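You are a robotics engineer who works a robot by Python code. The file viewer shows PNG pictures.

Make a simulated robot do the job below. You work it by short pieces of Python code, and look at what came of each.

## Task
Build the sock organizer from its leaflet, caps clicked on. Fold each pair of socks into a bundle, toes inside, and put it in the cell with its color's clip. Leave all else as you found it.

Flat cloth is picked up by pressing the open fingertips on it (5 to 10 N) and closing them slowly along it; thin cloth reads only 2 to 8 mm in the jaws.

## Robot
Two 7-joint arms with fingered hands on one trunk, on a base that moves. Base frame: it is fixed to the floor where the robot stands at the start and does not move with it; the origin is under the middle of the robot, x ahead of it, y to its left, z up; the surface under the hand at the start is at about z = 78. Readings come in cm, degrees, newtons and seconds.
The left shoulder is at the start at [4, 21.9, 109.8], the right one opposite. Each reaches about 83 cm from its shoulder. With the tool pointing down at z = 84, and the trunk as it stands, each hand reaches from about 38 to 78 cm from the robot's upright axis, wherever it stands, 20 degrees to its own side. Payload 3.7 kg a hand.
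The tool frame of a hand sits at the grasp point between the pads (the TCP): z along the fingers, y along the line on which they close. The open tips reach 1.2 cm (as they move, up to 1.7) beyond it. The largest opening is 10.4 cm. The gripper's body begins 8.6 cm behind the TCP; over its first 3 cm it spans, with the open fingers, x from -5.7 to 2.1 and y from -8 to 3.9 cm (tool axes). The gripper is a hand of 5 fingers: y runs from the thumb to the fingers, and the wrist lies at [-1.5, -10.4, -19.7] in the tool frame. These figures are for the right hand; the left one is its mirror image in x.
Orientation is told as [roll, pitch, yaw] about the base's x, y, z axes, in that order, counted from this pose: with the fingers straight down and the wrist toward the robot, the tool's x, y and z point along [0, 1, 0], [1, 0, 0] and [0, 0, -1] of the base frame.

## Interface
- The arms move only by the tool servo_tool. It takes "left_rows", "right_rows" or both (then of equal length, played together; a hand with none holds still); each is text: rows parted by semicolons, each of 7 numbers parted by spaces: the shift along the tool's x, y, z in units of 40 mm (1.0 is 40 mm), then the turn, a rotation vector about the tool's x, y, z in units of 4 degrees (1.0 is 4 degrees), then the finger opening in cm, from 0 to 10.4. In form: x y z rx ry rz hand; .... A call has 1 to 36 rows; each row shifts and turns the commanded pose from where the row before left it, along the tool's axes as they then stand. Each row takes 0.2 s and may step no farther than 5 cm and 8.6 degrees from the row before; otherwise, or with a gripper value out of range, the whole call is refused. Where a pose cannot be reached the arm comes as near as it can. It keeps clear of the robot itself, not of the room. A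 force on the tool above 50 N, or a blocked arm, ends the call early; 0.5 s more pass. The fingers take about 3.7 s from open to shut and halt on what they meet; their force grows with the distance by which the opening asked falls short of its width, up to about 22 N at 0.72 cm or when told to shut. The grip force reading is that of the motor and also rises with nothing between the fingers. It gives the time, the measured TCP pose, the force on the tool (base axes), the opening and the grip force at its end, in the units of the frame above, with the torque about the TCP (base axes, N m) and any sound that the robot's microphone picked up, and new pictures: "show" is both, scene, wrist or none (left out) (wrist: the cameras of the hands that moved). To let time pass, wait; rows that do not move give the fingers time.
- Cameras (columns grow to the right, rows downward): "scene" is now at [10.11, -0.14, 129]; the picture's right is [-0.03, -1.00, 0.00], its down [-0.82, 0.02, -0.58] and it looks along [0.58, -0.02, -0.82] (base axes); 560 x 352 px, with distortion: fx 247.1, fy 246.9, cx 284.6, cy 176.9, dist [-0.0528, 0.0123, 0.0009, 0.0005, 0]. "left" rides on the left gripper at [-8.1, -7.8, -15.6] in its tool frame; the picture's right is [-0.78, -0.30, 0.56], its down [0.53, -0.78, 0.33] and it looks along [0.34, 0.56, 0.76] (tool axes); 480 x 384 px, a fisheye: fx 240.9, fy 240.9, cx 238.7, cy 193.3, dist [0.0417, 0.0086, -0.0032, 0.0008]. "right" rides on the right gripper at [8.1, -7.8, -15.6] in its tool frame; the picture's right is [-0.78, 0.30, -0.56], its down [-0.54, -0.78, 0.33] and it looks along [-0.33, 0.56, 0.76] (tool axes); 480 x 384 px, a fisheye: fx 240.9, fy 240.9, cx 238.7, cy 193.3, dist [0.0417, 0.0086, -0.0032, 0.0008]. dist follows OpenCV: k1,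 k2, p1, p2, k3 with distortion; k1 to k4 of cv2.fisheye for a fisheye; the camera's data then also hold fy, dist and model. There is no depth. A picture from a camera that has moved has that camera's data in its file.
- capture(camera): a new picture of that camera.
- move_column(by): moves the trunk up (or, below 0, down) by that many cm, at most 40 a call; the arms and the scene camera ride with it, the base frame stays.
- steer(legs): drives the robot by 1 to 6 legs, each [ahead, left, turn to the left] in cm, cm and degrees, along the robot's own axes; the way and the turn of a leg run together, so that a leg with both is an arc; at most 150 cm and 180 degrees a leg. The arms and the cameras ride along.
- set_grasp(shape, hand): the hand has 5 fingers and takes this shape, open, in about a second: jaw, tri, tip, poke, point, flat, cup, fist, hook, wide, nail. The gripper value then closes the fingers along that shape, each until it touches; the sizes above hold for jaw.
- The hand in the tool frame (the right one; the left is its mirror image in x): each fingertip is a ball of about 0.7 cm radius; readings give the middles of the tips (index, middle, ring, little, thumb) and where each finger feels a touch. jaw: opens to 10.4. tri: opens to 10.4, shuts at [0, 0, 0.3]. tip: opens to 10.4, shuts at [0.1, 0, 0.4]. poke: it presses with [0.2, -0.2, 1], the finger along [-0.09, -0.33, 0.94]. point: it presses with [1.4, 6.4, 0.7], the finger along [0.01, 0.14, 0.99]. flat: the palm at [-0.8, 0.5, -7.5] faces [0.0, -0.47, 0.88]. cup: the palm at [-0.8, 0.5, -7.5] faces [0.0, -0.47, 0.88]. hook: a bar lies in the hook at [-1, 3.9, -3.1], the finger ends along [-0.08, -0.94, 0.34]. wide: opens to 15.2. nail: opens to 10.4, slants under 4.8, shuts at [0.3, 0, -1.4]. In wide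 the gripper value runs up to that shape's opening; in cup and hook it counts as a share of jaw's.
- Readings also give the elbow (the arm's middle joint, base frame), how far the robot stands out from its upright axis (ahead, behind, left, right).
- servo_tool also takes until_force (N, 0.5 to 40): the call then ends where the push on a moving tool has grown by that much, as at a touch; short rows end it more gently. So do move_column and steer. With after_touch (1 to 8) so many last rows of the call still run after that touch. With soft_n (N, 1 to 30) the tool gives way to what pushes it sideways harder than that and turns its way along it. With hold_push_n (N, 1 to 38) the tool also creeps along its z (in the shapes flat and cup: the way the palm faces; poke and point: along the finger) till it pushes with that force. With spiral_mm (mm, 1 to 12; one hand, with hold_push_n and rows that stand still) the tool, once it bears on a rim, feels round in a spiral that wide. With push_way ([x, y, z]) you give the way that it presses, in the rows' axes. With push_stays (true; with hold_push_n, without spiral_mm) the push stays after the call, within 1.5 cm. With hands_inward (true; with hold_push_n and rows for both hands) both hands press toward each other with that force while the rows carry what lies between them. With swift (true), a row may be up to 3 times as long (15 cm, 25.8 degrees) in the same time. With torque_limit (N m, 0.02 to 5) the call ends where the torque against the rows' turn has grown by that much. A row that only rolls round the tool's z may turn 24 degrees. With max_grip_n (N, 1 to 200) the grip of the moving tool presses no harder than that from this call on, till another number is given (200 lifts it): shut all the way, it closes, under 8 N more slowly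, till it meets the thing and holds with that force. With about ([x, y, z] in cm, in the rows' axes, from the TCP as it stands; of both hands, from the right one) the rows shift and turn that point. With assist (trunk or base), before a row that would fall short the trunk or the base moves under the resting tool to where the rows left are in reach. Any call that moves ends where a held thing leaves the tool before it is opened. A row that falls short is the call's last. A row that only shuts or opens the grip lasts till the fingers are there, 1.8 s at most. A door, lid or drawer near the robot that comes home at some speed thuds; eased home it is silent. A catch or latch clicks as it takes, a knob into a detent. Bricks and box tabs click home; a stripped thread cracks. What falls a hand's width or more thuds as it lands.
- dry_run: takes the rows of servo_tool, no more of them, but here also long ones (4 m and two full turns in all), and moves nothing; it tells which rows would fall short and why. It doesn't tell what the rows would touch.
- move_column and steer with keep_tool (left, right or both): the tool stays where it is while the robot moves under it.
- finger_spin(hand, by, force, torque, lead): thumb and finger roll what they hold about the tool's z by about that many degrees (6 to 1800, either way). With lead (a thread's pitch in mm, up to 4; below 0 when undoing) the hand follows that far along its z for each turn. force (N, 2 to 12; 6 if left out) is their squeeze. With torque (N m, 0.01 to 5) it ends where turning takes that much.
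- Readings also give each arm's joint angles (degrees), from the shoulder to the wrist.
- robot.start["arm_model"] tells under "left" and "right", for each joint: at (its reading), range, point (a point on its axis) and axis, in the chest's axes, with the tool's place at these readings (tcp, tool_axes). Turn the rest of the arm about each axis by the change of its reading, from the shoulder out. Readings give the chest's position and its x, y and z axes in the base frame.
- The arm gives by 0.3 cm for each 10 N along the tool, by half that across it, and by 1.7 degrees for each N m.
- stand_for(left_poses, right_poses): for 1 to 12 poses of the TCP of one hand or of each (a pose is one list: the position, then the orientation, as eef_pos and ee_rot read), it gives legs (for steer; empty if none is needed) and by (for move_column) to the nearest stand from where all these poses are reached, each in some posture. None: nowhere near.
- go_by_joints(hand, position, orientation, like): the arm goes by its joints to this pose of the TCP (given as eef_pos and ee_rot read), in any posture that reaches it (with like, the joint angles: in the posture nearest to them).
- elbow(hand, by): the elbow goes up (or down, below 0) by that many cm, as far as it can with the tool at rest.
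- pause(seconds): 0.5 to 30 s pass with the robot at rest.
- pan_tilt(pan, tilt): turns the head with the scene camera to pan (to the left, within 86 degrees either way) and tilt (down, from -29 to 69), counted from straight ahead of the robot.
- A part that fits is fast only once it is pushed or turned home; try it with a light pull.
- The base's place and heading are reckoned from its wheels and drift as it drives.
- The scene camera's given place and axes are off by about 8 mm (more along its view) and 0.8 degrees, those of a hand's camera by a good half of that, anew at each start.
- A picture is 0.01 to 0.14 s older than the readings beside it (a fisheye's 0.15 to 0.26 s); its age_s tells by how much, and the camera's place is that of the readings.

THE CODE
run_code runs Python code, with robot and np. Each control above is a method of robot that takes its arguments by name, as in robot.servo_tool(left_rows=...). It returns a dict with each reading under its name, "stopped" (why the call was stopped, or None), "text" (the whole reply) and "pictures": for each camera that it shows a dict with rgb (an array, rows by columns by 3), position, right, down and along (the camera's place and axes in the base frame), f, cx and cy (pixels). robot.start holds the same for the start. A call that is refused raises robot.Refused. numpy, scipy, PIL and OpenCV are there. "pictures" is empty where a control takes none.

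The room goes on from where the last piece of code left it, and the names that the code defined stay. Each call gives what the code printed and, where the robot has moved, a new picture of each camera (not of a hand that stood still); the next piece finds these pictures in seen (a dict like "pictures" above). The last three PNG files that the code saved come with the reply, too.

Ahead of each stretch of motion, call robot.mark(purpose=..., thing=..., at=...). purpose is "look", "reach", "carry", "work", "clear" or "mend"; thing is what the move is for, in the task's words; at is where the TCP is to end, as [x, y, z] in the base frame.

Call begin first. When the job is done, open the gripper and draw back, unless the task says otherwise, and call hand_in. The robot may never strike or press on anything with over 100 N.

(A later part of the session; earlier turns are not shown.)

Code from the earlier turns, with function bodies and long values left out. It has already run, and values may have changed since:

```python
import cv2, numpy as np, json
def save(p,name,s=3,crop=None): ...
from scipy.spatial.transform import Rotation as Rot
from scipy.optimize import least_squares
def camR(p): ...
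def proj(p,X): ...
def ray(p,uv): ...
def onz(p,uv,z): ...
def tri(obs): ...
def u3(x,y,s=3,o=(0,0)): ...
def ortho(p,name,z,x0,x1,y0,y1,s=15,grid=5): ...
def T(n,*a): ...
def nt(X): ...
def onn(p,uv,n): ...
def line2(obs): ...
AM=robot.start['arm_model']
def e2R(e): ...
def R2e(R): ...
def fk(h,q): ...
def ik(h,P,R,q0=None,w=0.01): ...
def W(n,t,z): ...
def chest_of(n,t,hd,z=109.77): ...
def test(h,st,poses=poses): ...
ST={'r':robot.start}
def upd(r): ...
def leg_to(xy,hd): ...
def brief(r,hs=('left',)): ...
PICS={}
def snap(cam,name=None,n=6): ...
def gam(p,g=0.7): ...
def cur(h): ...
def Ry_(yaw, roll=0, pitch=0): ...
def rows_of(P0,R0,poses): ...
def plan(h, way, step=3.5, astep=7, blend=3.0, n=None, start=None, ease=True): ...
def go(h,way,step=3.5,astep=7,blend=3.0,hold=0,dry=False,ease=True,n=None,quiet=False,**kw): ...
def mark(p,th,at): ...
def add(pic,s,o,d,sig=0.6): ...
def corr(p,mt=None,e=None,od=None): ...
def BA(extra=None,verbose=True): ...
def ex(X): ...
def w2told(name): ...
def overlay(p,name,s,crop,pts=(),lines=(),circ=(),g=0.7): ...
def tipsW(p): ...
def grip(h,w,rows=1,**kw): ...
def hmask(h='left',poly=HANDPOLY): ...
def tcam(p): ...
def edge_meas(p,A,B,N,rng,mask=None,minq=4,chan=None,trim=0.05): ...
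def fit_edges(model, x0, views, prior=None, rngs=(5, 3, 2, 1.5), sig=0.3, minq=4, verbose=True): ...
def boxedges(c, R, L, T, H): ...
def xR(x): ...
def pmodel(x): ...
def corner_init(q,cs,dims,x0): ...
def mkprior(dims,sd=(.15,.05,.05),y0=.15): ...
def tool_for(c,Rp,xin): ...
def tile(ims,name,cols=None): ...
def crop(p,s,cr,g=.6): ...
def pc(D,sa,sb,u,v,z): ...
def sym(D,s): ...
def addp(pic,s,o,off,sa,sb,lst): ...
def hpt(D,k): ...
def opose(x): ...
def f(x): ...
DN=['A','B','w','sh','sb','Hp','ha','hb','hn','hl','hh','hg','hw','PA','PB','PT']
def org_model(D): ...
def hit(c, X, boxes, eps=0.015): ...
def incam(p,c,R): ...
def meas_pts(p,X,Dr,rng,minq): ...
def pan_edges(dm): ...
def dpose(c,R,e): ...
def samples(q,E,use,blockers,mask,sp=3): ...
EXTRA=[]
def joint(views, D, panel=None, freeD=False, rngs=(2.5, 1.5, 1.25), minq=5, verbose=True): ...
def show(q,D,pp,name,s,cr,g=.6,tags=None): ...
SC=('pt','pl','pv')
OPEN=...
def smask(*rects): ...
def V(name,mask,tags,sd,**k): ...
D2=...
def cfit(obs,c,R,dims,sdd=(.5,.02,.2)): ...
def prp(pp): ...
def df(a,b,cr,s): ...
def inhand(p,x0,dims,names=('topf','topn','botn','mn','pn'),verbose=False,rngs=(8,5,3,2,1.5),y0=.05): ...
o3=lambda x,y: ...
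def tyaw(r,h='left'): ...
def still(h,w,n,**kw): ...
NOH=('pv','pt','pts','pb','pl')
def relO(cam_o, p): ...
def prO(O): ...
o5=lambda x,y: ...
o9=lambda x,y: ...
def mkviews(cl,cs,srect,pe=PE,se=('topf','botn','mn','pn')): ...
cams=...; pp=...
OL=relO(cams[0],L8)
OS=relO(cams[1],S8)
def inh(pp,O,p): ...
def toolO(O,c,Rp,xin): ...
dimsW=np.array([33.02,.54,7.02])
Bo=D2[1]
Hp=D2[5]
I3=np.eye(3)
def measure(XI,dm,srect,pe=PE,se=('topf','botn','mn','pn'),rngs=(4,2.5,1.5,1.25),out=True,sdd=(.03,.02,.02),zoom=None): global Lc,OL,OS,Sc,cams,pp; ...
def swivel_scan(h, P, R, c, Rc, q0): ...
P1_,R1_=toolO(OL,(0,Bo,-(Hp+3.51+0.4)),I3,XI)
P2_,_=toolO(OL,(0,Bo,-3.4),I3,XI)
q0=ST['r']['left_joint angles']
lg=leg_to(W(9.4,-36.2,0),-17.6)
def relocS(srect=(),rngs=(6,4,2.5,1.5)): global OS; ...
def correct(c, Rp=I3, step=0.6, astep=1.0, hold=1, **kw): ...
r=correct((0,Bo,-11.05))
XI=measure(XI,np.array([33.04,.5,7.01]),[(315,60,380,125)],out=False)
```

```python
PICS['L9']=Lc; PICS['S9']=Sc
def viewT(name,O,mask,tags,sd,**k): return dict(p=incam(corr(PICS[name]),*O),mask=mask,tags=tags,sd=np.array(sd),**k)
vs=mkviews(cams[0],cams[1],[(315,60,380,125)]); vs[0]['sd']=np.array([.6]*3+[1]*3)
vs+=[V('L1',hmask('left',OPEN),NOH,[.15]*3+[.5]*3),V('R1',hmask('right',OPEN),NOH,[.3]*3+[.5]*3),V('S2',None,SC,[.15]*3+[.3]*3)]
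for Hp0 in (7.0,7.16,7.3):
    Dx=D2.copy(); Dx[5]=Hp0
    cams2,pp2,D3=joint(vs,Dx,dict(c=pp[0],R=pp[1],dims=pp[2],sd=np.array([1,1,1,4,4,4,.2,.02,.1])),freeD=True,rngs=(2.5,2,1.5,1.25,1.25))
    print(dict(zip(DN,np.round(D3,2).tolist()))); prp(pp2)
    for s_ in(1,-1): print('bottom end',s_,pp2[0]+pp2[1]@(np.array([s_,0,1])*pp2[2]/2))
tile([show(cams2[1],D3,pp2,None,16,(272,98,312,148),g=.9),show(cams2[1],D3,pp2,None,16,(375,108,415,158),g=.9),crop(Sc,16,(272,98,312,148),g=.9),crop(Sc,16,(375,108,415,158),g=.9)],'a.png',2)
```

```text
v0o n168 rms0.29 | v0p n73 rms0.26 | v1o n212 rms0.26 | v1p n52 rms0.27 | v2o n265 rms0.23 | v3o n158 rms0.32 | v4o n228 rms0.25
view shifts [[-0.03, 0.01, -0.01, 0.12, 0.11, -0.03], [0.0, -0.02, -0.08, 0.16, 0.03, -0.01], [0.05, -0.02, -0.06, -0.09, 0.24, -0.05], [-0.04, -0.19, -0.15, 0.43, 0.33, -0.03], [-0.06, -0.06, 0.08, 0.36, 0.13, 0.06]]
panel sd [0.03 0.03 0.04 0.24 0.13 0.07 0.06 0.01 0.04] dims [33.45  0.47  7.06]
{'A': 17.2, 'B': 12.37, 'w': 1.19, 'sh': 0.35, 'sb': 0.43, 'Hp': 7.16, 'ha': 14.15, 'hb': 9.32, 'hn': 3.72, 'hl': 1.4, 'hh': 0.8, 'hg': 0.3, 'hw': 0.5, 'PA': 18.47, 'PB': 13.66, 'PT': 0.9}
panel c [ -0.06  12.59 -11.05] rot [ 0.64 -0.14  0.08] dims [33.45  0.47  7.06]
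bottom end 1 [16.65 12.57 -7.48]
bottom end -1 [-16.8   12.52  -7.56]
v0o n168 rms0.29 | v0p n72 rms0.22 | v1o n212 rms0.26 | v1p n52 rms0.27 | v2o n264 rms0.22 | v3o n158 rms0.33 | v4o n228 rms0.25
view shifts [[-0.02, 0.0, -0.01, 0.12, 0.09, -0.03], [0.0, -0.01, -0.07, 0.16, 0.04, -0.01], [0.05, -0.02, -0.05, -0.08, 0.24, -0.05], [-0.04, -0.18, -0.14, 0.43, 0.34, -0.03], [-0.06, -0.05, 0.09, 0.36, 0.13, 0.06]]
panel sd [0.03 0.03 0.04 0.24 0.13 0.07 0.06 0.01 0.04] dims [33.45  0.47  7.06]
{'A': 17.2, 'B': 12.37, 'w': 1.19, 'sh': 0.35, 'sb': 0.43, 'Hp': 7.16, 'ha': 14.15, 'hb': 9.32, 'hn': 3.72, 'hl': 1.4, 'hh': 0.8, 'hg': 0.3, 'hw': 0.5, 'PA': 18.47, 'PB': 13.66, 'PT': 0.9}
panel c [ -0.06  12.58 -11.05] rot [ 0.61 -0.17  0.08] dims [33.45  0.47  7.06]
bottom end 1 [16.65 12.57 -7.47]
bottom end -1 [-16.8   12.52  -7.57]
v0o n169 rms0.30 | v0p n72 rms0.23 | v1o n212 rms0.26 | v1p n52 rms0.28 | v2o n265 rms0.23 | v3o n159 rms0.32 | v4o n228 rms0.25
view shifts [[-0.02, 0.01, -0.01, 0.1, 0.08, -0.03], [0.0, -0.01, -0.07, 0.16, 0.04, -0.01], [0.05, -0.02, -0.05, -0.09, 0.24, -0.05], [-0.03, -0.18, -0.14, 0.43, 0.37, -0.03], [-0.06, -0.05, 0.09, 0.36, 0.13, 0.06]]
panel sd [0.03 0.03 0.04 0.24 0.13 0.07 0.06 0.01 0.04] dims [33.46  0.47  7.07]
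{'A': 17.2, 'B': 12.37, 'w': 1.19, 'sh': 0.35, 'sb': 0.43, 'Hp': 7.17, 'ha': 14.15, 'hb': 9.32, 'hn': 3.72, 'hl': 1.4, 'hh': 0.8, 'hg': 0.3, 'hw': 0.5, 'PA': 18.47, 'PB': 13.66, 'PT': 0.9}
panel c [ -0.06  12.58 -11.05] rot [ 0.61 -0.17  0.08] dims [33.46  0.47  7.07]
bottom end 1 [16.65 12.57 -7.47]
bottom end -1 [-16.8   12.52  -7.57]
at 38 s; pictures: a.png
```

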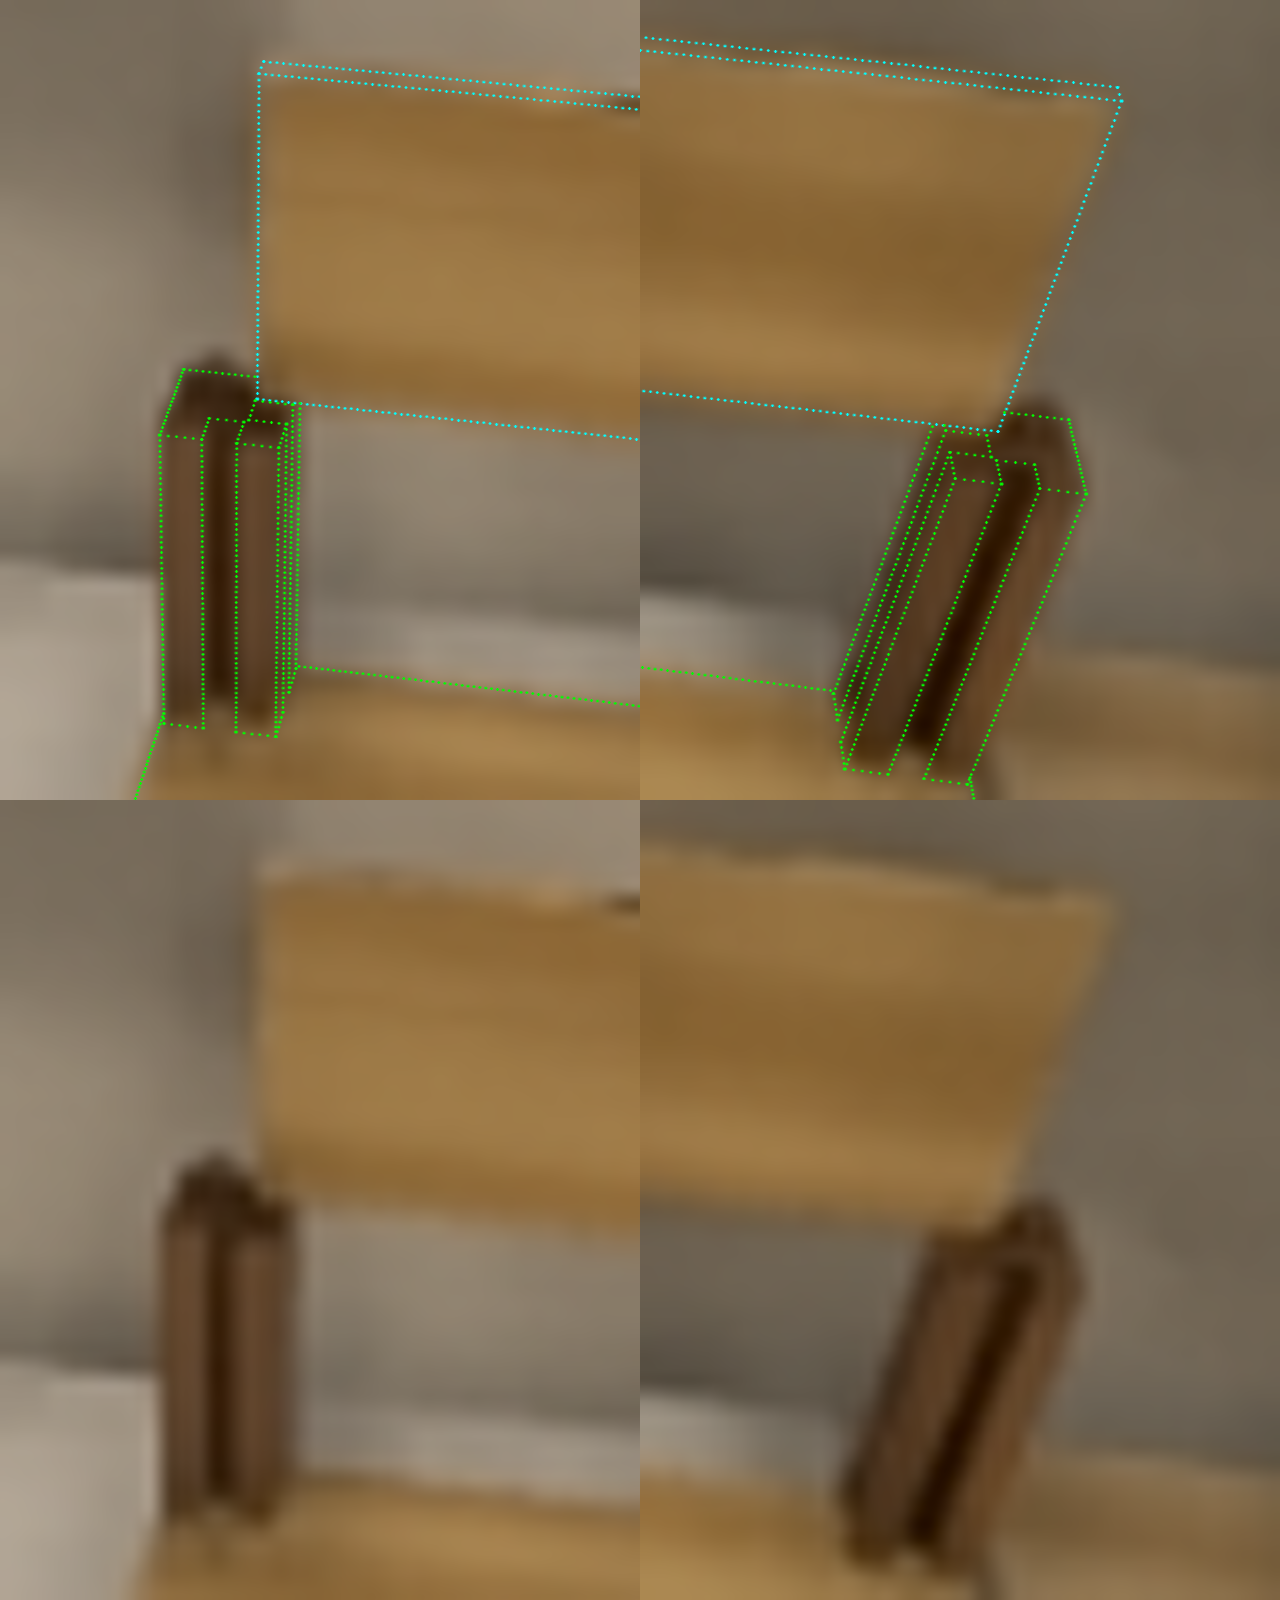

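```python
D2=D3.copy(); Ao,Bo,Hp=D2[0],D2[1],D2[5]; dimsW=np.array([33.42,.49,7.06])
pp=pp2; OL=relO(cams2[0],Lc); OS=relO(cams2[1],Sc); XI=inh(pp,OL,Lc); print(XI)
mark('work','long wall',cur('left')[0]-[0,0,1.3])
r=correct((0,Bo,-10.95),hold=1)
XI=measure(XI,dimsW,[(315,60,380,125)],out=False)
```

```text
[ 0.36  0.14  1.51 -1.17  1.3  -5.19]
t 39.2 stopped None base [16.84, -33.47, -17.6] chest z 109.73
left pos [90.99, -17.68, 91.72] nt [ 85.13 -36.66  91.72] rot [-1.3, 0.5, 9.6] F [-0.2, -0.3, -0.8] M [0.05, -0.02, 0.04] w 0.0 gf 9.8 q [-63.7, 141.7, 42.8, 68.4, 89.0, -47.7, 60.9] elb [55.91, -3.2, 119.89]
  | left_touch: [[-0.64, 0.28, 0.41], [1.11, 0.1, 0.43], [2.75, -0.01, 0.02], -, [-0.02, -0.43, 0.35]]
  | left joints allow a turn about the tool's z of: [40.0, -20.0]
v0o n161 rms0.26 | v0p n70 rms0.21 | v1o n212 rms0.25 | v1p n53 rms0.23
view shifts [[-0.05, -0.06, -0.06, 0.13, 0.12, -0.06], [-0.0, 0.0, -0.02, -0.02, 0.02, 0.02]]
panel sd [0.03 0.02 0.03 0.17 0.12 0.06 0.03 0.01 0.02] dims [33.42  0.48  7.06]
panel c [ -0.02  12.38 -10.84] rot [ 0.11 -0.08  0.09] dims [33.42  0.48  7.06]
org [ 73.03 -36.88  79.21] [ 0.23 -0.59  2.65]
org [ 72.91 -38.13  78.49] [0.07 0.3  1.62]
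in hand [ 0.32  0.16  1.54 -1.03  1.45 -5.25]
bottom end 1 [16.68 12.4  -7.29]
bottom end -1 [-16.73  12.35  -7.34]
at 39 s; pictures: scene
```

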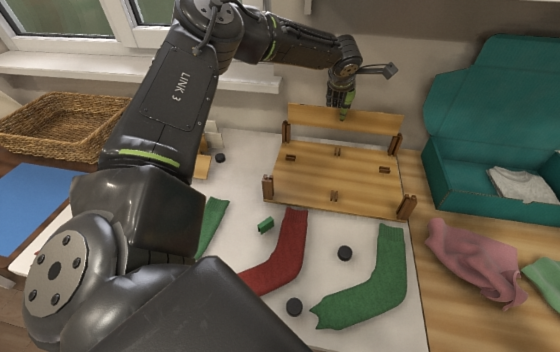

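```python
mark('work','long wall',cur('left')[0]-[0,0,7.3])
r=upd(robot.move_column(by=-1.5,until_force=2.5)); brief(r)
XI=measure(XI,dimsW,[(315,60,380,135)],out=False)
tile([show(cams[0],D2,pp,None,12,(380,110,450,195)),show(cams[0],D2,pp,None,12,(145,275,215,360))],'a.png')
```

```text
t 41.0 stopped None base [16.84, -33.47, -17.6] chest z 108.28
left pos [90.9, -17.67, 90.2] nt [ 85.05 -36.63  90.2 ] rot [-1.2, 0.2, 9.9] F [-0.4, -0.7, -1.1] M [0.09, -0.04, 0.02] w 0.0 gf 10.2 q [-63.5, 141.7, 42.4, 69.0, 88.2, -47.6, 62.2] elb [55.9, -3.22, 118.51]
  | left_touch: [[-0.52, 0.31, 0.39], [1.06, 0.29, 0.39], [2.73, -0.02, -0.01], [4.13, -0.21, -1.19], [0.04, -0.37, 0.34]]
v0o n157 rms0.26 | v0p n63 rms0.24 | v1o n216 rms0.25 | v1p n28 rms0.28
view shifts [[-0.14, 0.01, 0.02, 0.23, 0.3, -0.42], [0.0, 0.01, -0.01, -0.03, 0.03, 0.02]]
panel sd [0.03 0.02 0.03 0.17 0.14 0.07 0.03 0.01 0.02] dims [33.43  0.48  7.05]
panel c [ 0.01 12.33 -9.3 ] rot [-0.16  0.26 -0.24] dims [33.43  0.48  7.05]
org [ 73.05 -37.02  79.19] [ 0.53 -0.36  3.07]
org [ 72.92 -38.12  78.51] [0.1  0.27 1.6 ]
in hand [ 0.23  0.26  1.63 -0.75  2.   -5.7 ]
bottom end 1 [16.74 12.27 -5.85]
bottom end -1 [-16.69  12.41  -5.7 ]
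at 41 s; pictures: scene, right, left, a.png
```

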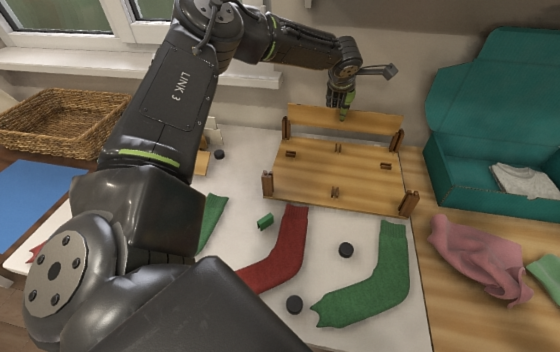

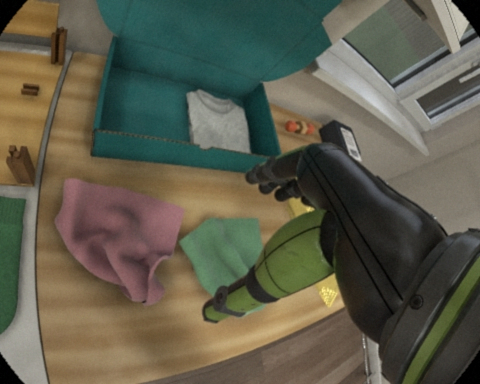

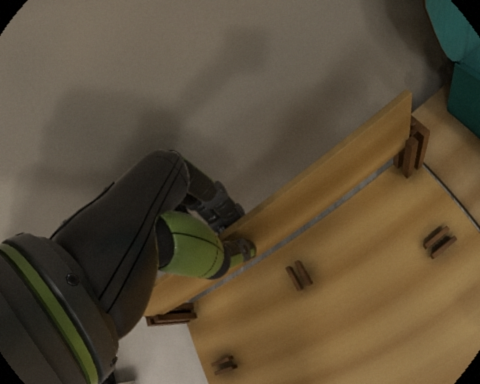

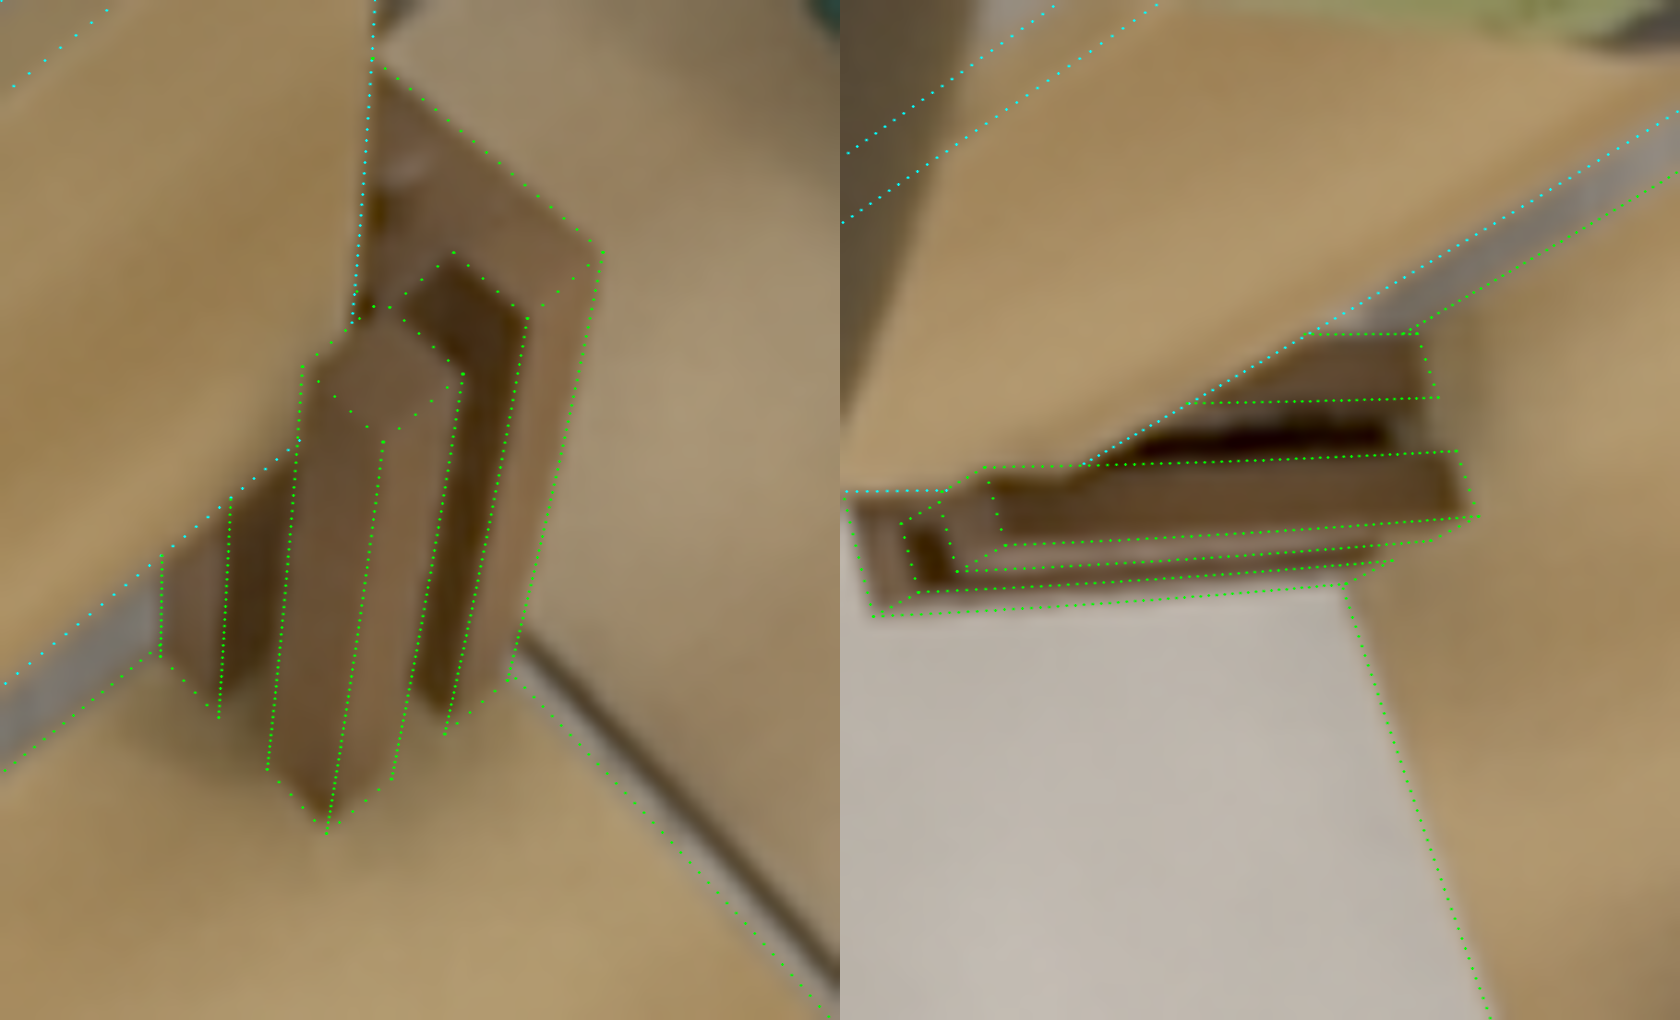

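```python
r=upd(robot.move_column(by=-6.2,until_force=5)); brief(r)
XI=measure(XI,dimsW,[(315,60,380,150)],out=True)
```

```text
t 45.4 stopped the force on the tool changed by as much as was asked; the commanded pose is now the measured one base [16.84, -33.47, -17.6] chest z 102.46
left pos [91.01, -17.77, 84.61] nt [ 85.14 -36.75  84.61] rot [-1.3, 0.3, 9.7] F [-0.4, -0.7, 1.4] M [0.03, -0.03, 0.01] w 0.0 gf 10.3 q [-64.0, 141.7, 43.4, 68.2, 88.6, -48.1, 61.2] elb [55.89, -3.21, 112.49]
  | left_touch: [[-0.52, 0.35, 0.44], [1.05, 0.27, 0.51], [2.68, 0.03, -0.01], [4.33, -0.24, -1.19], [0.01, -0.31, 0.43]]
  | stopped: the force on the tool changed by as much as was asked; the commanded pose is now the measured one
v0o n147 rms0.28 | v0p n29 rms0.10 | v1o n197 rms0.23 | v1p n14 rms0.41
view shifts [[-0.06, 0.04, -0.12, 0.02, -0.15, 0.32], [-0.0, 0.03, -0.09, -0.22, 0.02, -0.06]]
panel sd [0.06 0.05 0.08 0.29 0.25 0.17 0.03 0.01 0.02] dims [33.42  0.48  7.07]
panel c [ 0.71 12.49 -3.37] rot [-0.16 -0.94  0.52] dims [33.42  0.48  7.07]
org [ 73.09 -37.07  79.31] [ 0.38 -0.34  2.76]
org [ 72.95 -38.13  78.59] [0.12 0.05 1.66]
in hand [ 1.02  0.34  1.82 -0.88  0.76 -4.83]
bottom end 1 [17.35 12.65  0.43]
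bottom end -1 [-16.06  12.35  -0.11]
at 45 s; pictures: scene, right, left, b.png, a.png
```

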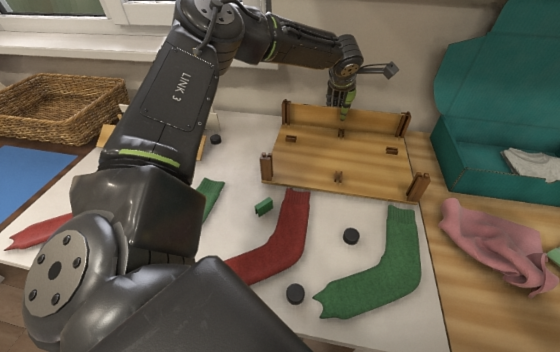

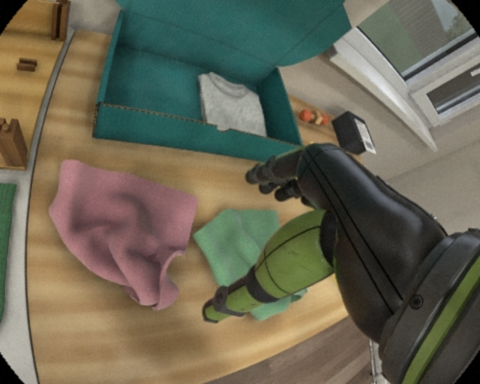

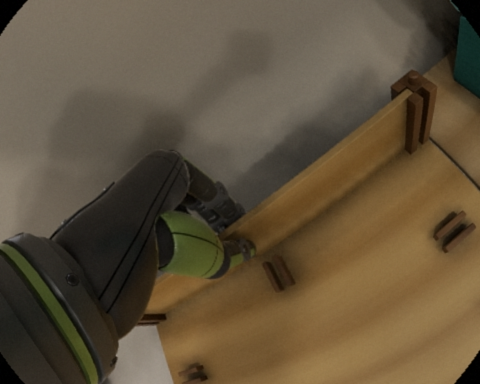

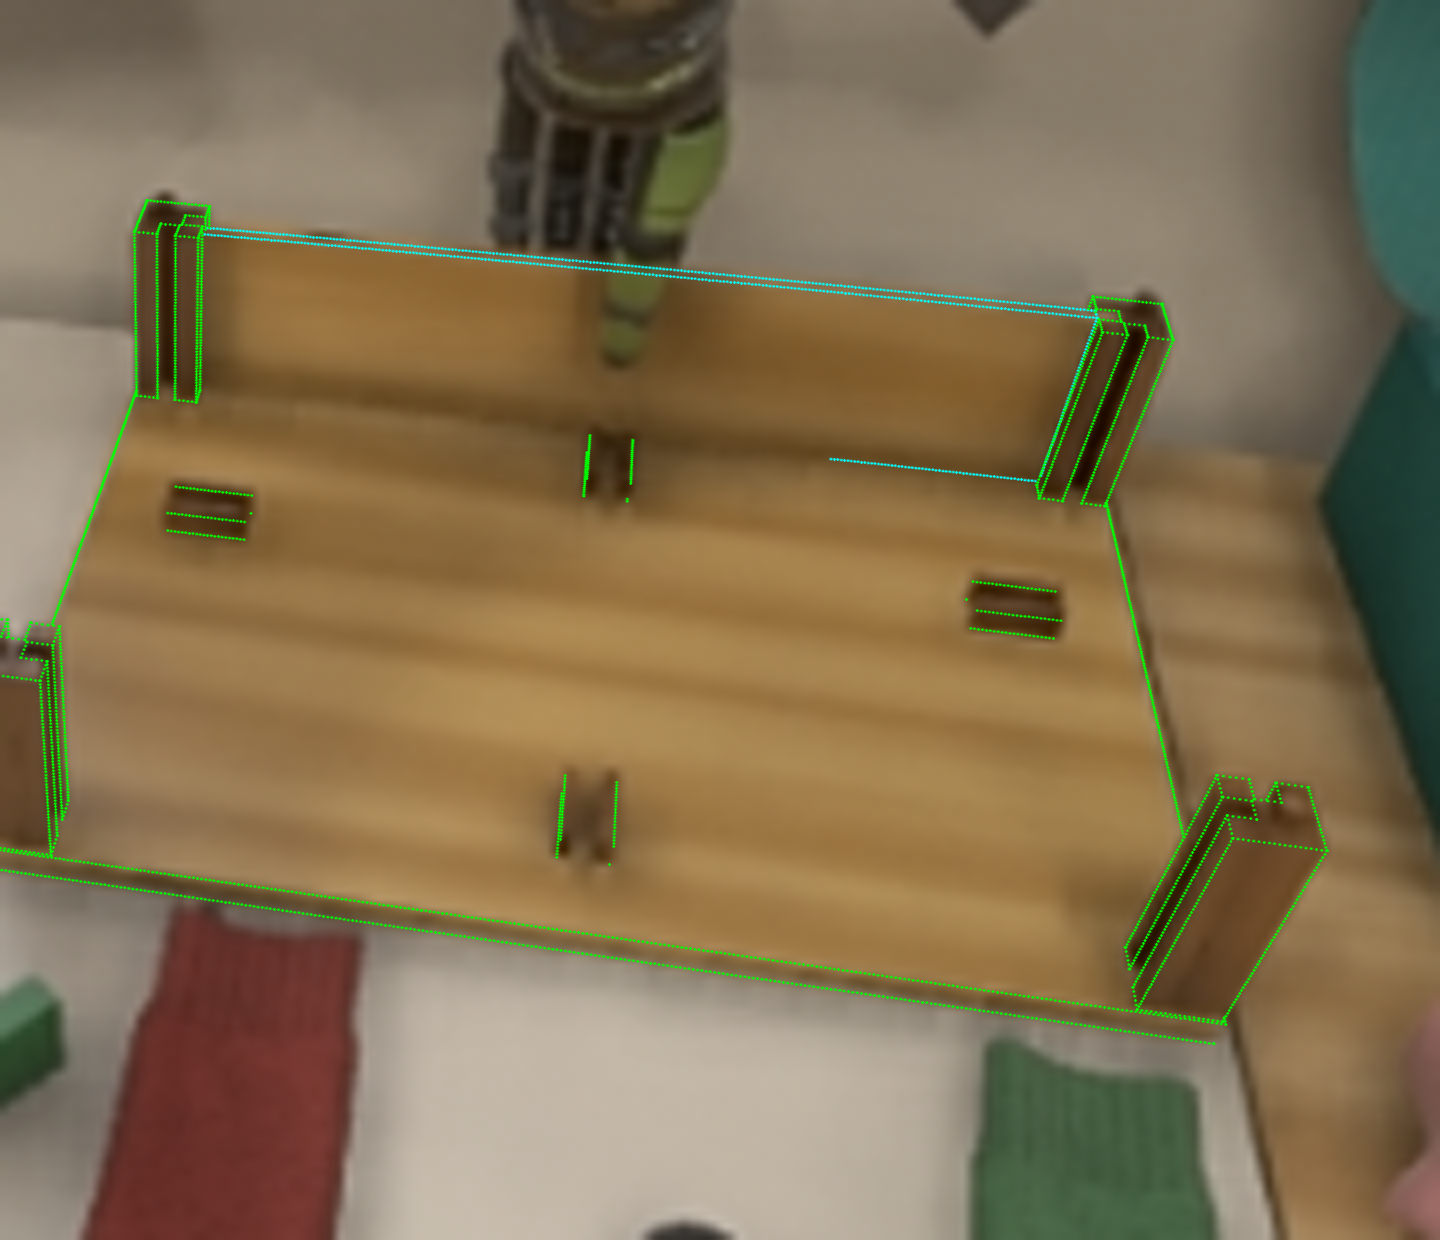

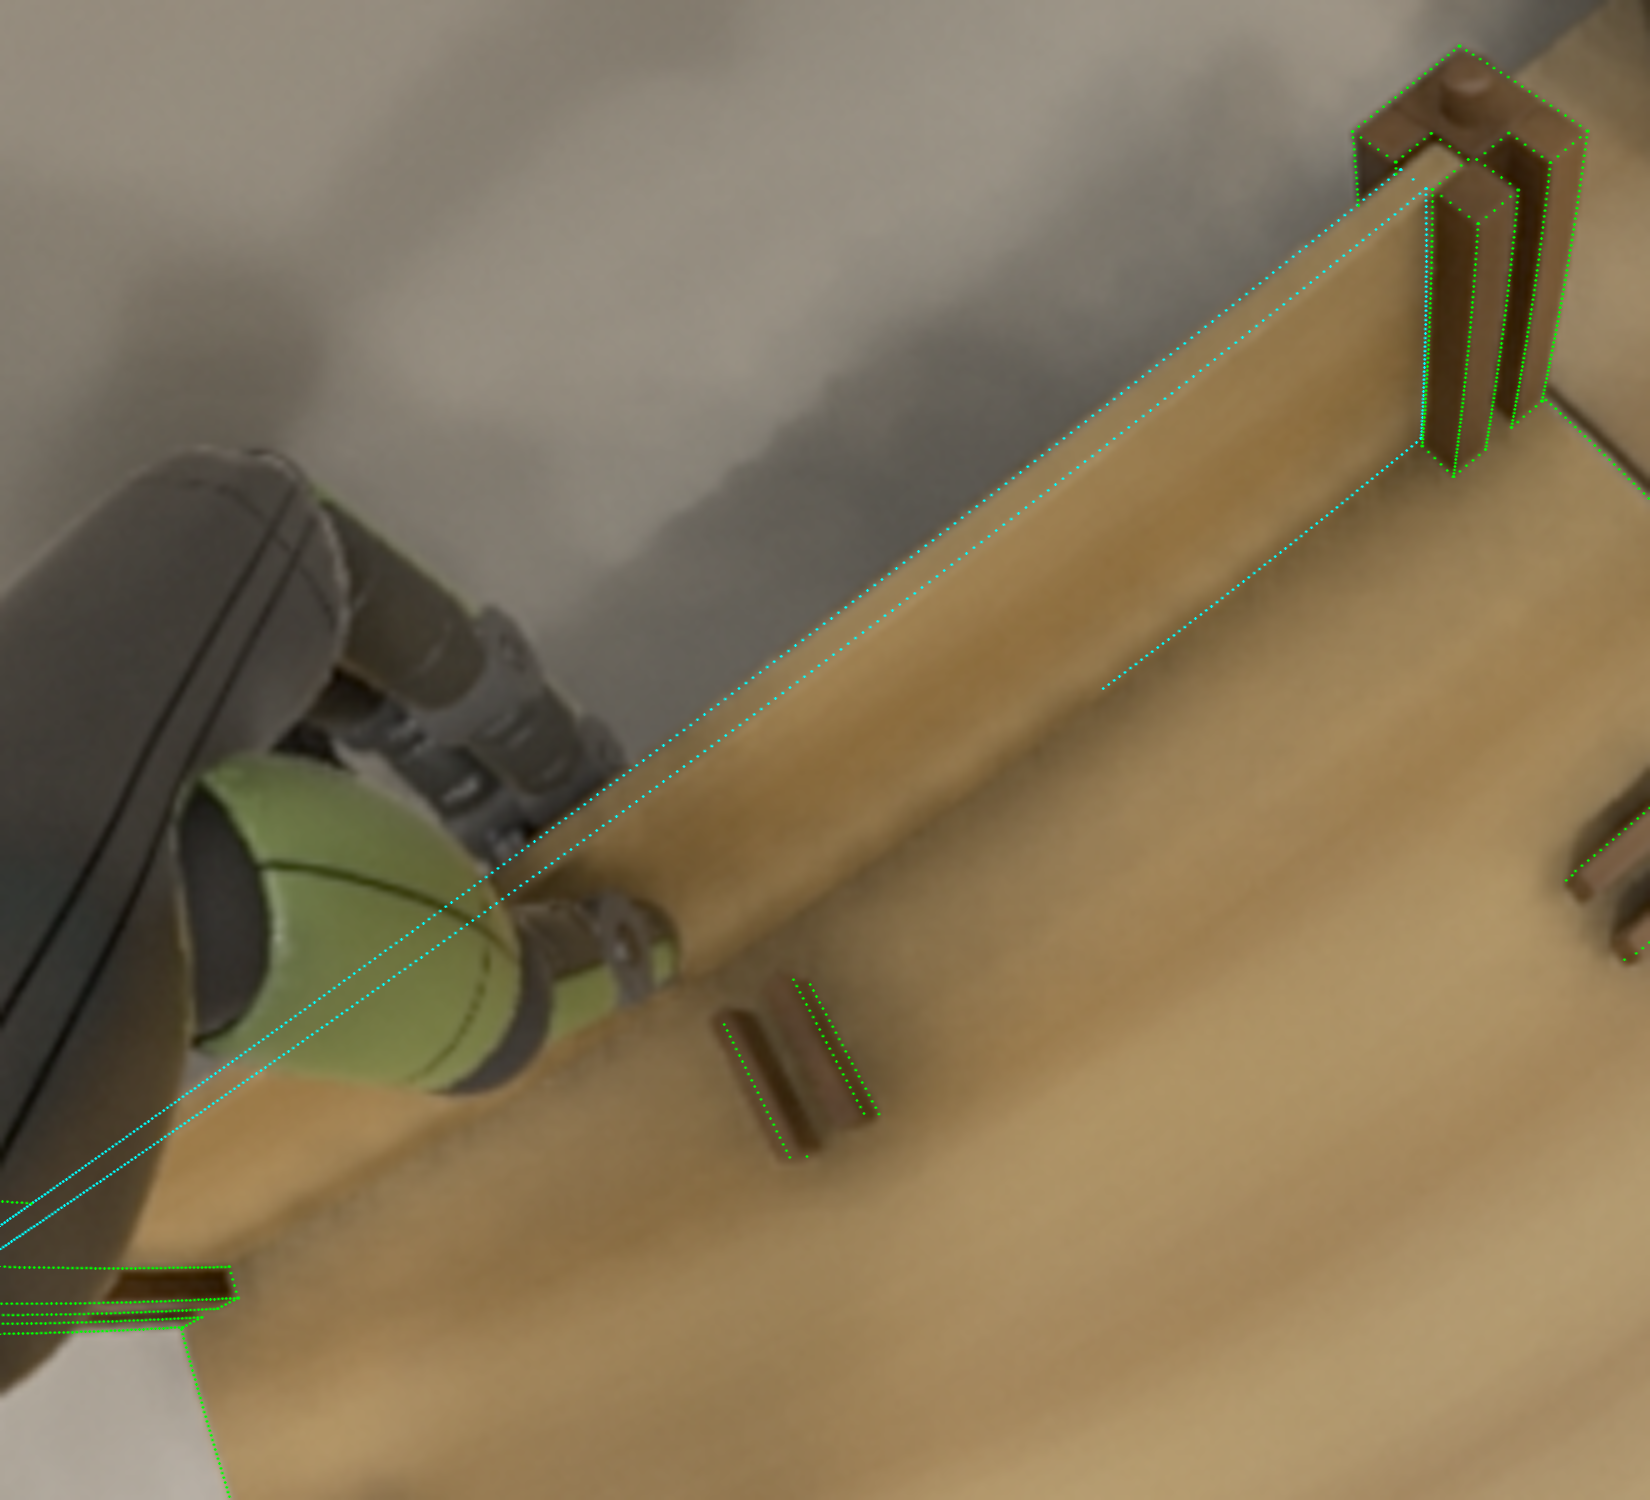

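```python
EXTRA.append(np.array([[-16.7,Bo-.25,-7.06],[16.7,Bo+.25,0]]))
mark('clear','long wall',cur('left')[0]+[0,0,9])
r=grip('left',2.4,1)
r=upd(robot.move_column(by=10)); brief(r)
tg=W(63,12,96)
go('left',[(W(76,-15,96.5),Ry_(2)),(tg,Ry_(2),3.0)],dry=True)
mark('reach','second long wall',tg)
r=go('left',[(W(76,-15,96.5),Ry_(2)),(tg,Ry_(2),3.0)],hold=1)
L10=snap('left','L10'); S10=snap('scene','S10'); save(gam(L10),'a.png',3); save(gam(S10),'c.png',9,(75,105,245,235))
```

```text
t 46.6 stopped None base [16.84, -33.47, -17.6] chest z 102.45
left pos [91.0, -17.7, 84.59] nt [ 85.14 -36.68  84.59] rot [-1.3, 0.4, 9.8] F [-0.3, -0.4, 0.3] M [0.07, -0.01, 0.05] w 2.27 gf 0.1 q [-63.9, 141.7, 43.3, 68.3, 88.5, -48.1, 61.3] elb [55.89, -3.21, 112.49]
  | left_mean force: [-0.18, -0.67, 0.78]
  | right_mean force: [0.09, 0.0, -0.04]
  | left joints allow a turn about the tool's z of: [40.0, -20.0]
  tips [[-0.61, 2.03, 0.42], [1.1, 1.9, 0.35], [2.76, 1.91, 0.0], [4.2, 2.08, -1.27], [-0.05, -2.0, 0.35]]
t 48.4 stopped None base [16.84, -33.47, -17.6] chest z 112.52
left pos [91.05, -17.72, 94.46] nt [ 85.19 -36.71  94.46] rot [-1.2, 0.4, 9.8] F [-0.6, 0.3, -0.4] M [-0.02, -0.11, 0.01] w 2.23 gf 0.1 q [-64.0, 141.6, 43.2, 68.5, 88.3, -48.0, 61.5] elb [55.89, -3.11, 122.52]
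18 every row is in reach
left fingertips at the last pose, as now bent (base frame): [[61.0, 25.0, 95.5], [60.5, 26.6, 95.5], [60.1, 28.3, 95.9], [60.0, 29.7, 97.1], [57.0, 24.6, 95.6]]
t 53.2 stopped None base [16.84, -33.47, -17.6] chest z 112.34
left pos [58.95, 25.13, 95.88] nt [62.95 12.   95.88] rot [-0.1, -0.1, 14.5] F [-0.6, -0.1, 0.1] M [0.02, -0.08, 0.02] w 2.74 gf 0.2 q [-28.7, 53.2, 79.5, 98.2, 58.6, -95.2, -5.4] elb [27.98, 13.98, 96.91]
  | left joints allow a turn about the tool's z of: [90.0, -90.0]
at 53 s; pictures: scene, right, left, a.png, c.png
```

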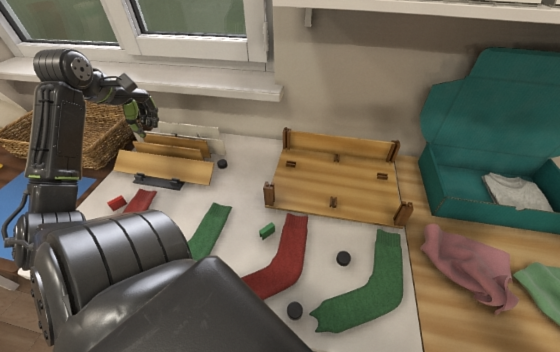

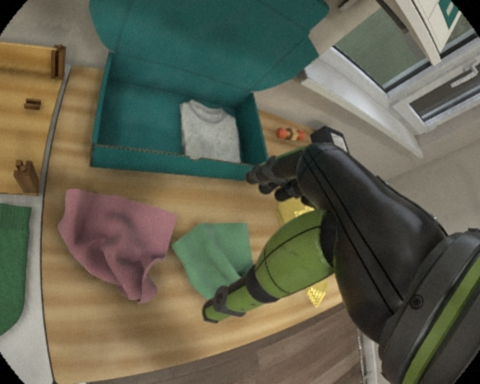

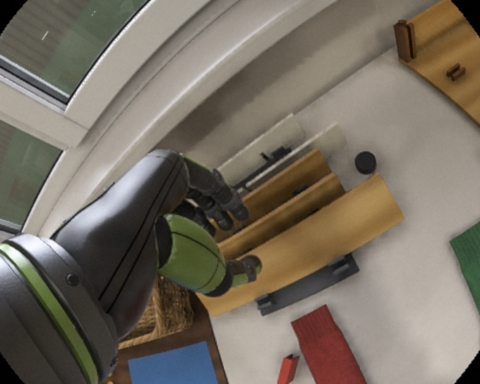

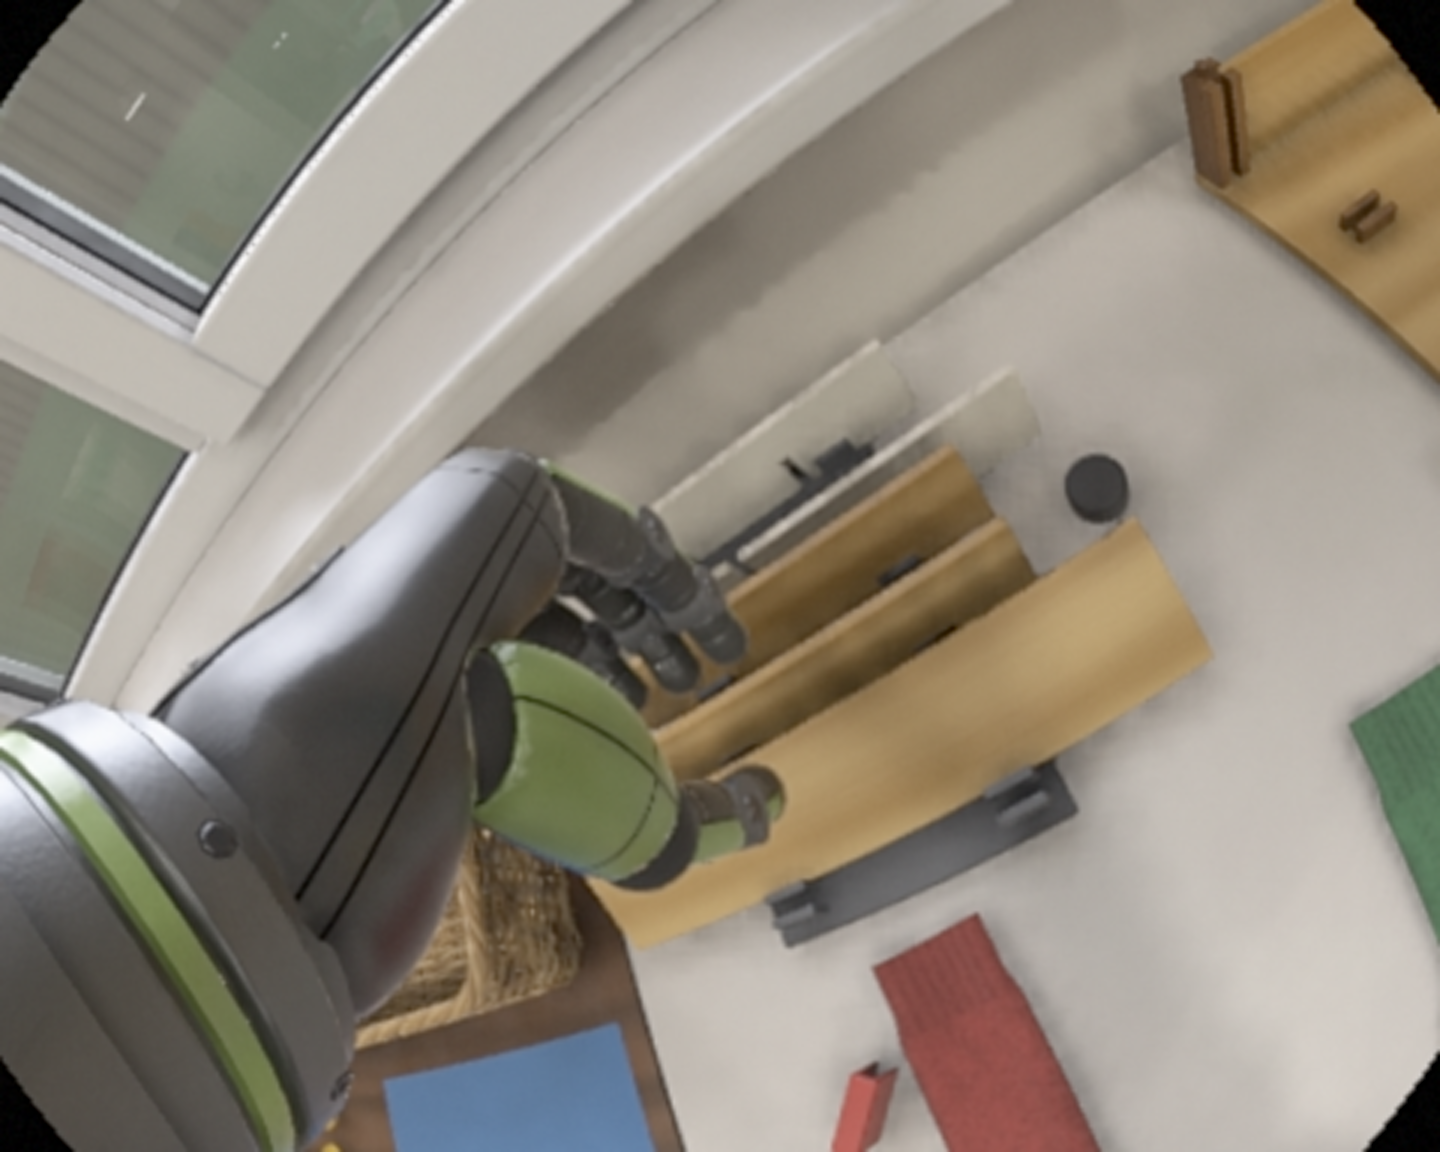

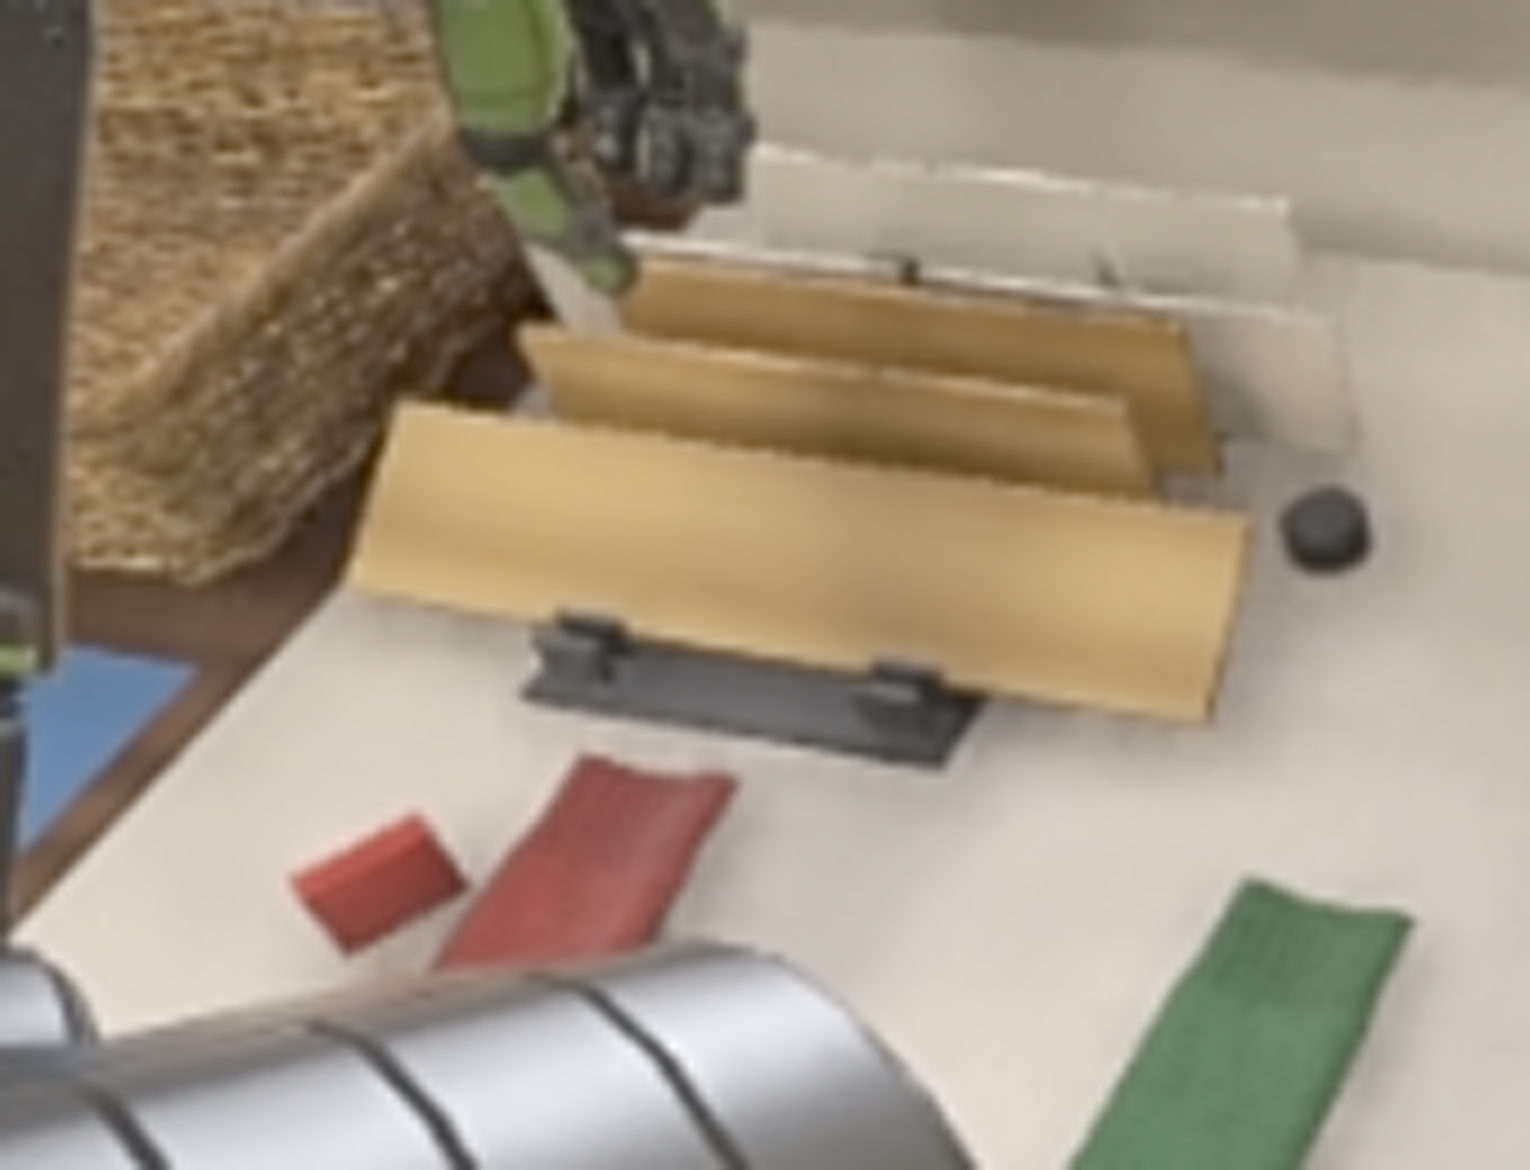

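```python
L10['stand']=1; S10['stand']=1
add('L10',3,(0,0),dict(g1L=(1349,723),r1L=(873,967),r1R=(977,913),cap4=(1097,488),w3tR=(1001,521),w4tR=(953,447),d1tR=(1012,369),d2tR=(876,341),hL=(1368,216),mat1=(617,1023),mat2=(383,1081),d2n=(786,460),
   x_tR=(1137,518),x_bR=(1213,656),x_bL=(639,952),rkR=(1079,811),rkL=(788,947)),.6)
add('S10',9,(75,105),dict(g1L=(1249,876),g1R=(1417,919),r1L=(584,753),r1R=(738,777),cap4=(1326,530),w3tR=(1126,400),w3tL=(516,328),w4tR=(1183,318),d1tR=(1338,318),d2tR=(1286,200),d1n=(908,268),d2n=(1100,257),mat1=(197,668),
   x_tR=(1251,513),x_bR=(1208,715),x_bL=(348,585),rkR=(945,768),rkL=(521,694)),.5)
mt,PT,CP=BA(ex)
for k in ['x_tR','x_bR','x_bL','rkR','rkL','w3tR','w3tL','w3bR','w4tR','cap4','hL']: print(k,nt(PT[k]))
print(nt(onz(CP['S10'],u3(401,402,9,(75,105)),PT['x_tR'][2])))
save(gam(L10),'a.png',8,(200,150,420,330))
```

```text
L0 rms 0.39 [-0.02  0.12 -0.29 -0.18  0.07  0.48] []
L1 rms 0.23 [-0.05  0.18 -0.14 -0.03  0.1   0.38] []
L10 rms 0.23 [ 0.17 -0.04  0.22  0.17 -0.15 -0.24] []
L2 rms 0.33 [ 0.06 -0.16  0.26  0.27  0.11 -0.72] []
P1 rms 0.60 [ 0.02 -0.06  0.01 -0.07 -0.01 -0.07] [('g2tL', [-1.2, -0.3]), ('teal', [2.7, -0.2])]
R0 rms 0.35 [ 0.01  0.   -0.07 -0.02 -0.05  0.  ] []
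R1 rms 0.15 [ 0.   -0.02  0.   -0.02 -0.03 -0.01] []
S0 rms 0.47 [-0.03  0.01  0.02  0.02 -0.04 -0.03] [('w1tR', [-0.1, -1.7]), ('w1tL', [0.1, -1.4])]
S10 rms 0.27 [-0.03  0.03 -0.04 -0.01  0.06  0.03] []
S2 rms 0.31 [-0.02 -0.01  0.02  0.    0.03  0.09] []
{'left': array([-0.2 , -0.19,  0.01, -0.28, -0.34,  0.22]), 'right': array([-0.06,  0.05,  0.3 ,  0.15,  0.26,  0.04]), 'scene': array([-0.67,  0.57, -0.39,  0.14, -0.6 , -0.33])} [-0.86  0.13  0.77]
x_tR [67.86 -1.65 82.69]
x_bR [62.07 -1.82 78.87]
x_bL [60.84 30.95 79.19]
rkR [59.13  6.59 77.47]
rkL [58.57 22.52 77.87]
w3tR [69.91  3.29 85.  ]
w3tL [69.14 26.7  84.98]
w3bR [69.76  3.23 77.77]
w4tR [74.32  3.4  84.99]
cap4 [72.17 -1.66 78.19]
hL [ 76.08 -23.73  79.04]
[66.75 31.29 82.69]
at 53 s; pictures: a.png
```

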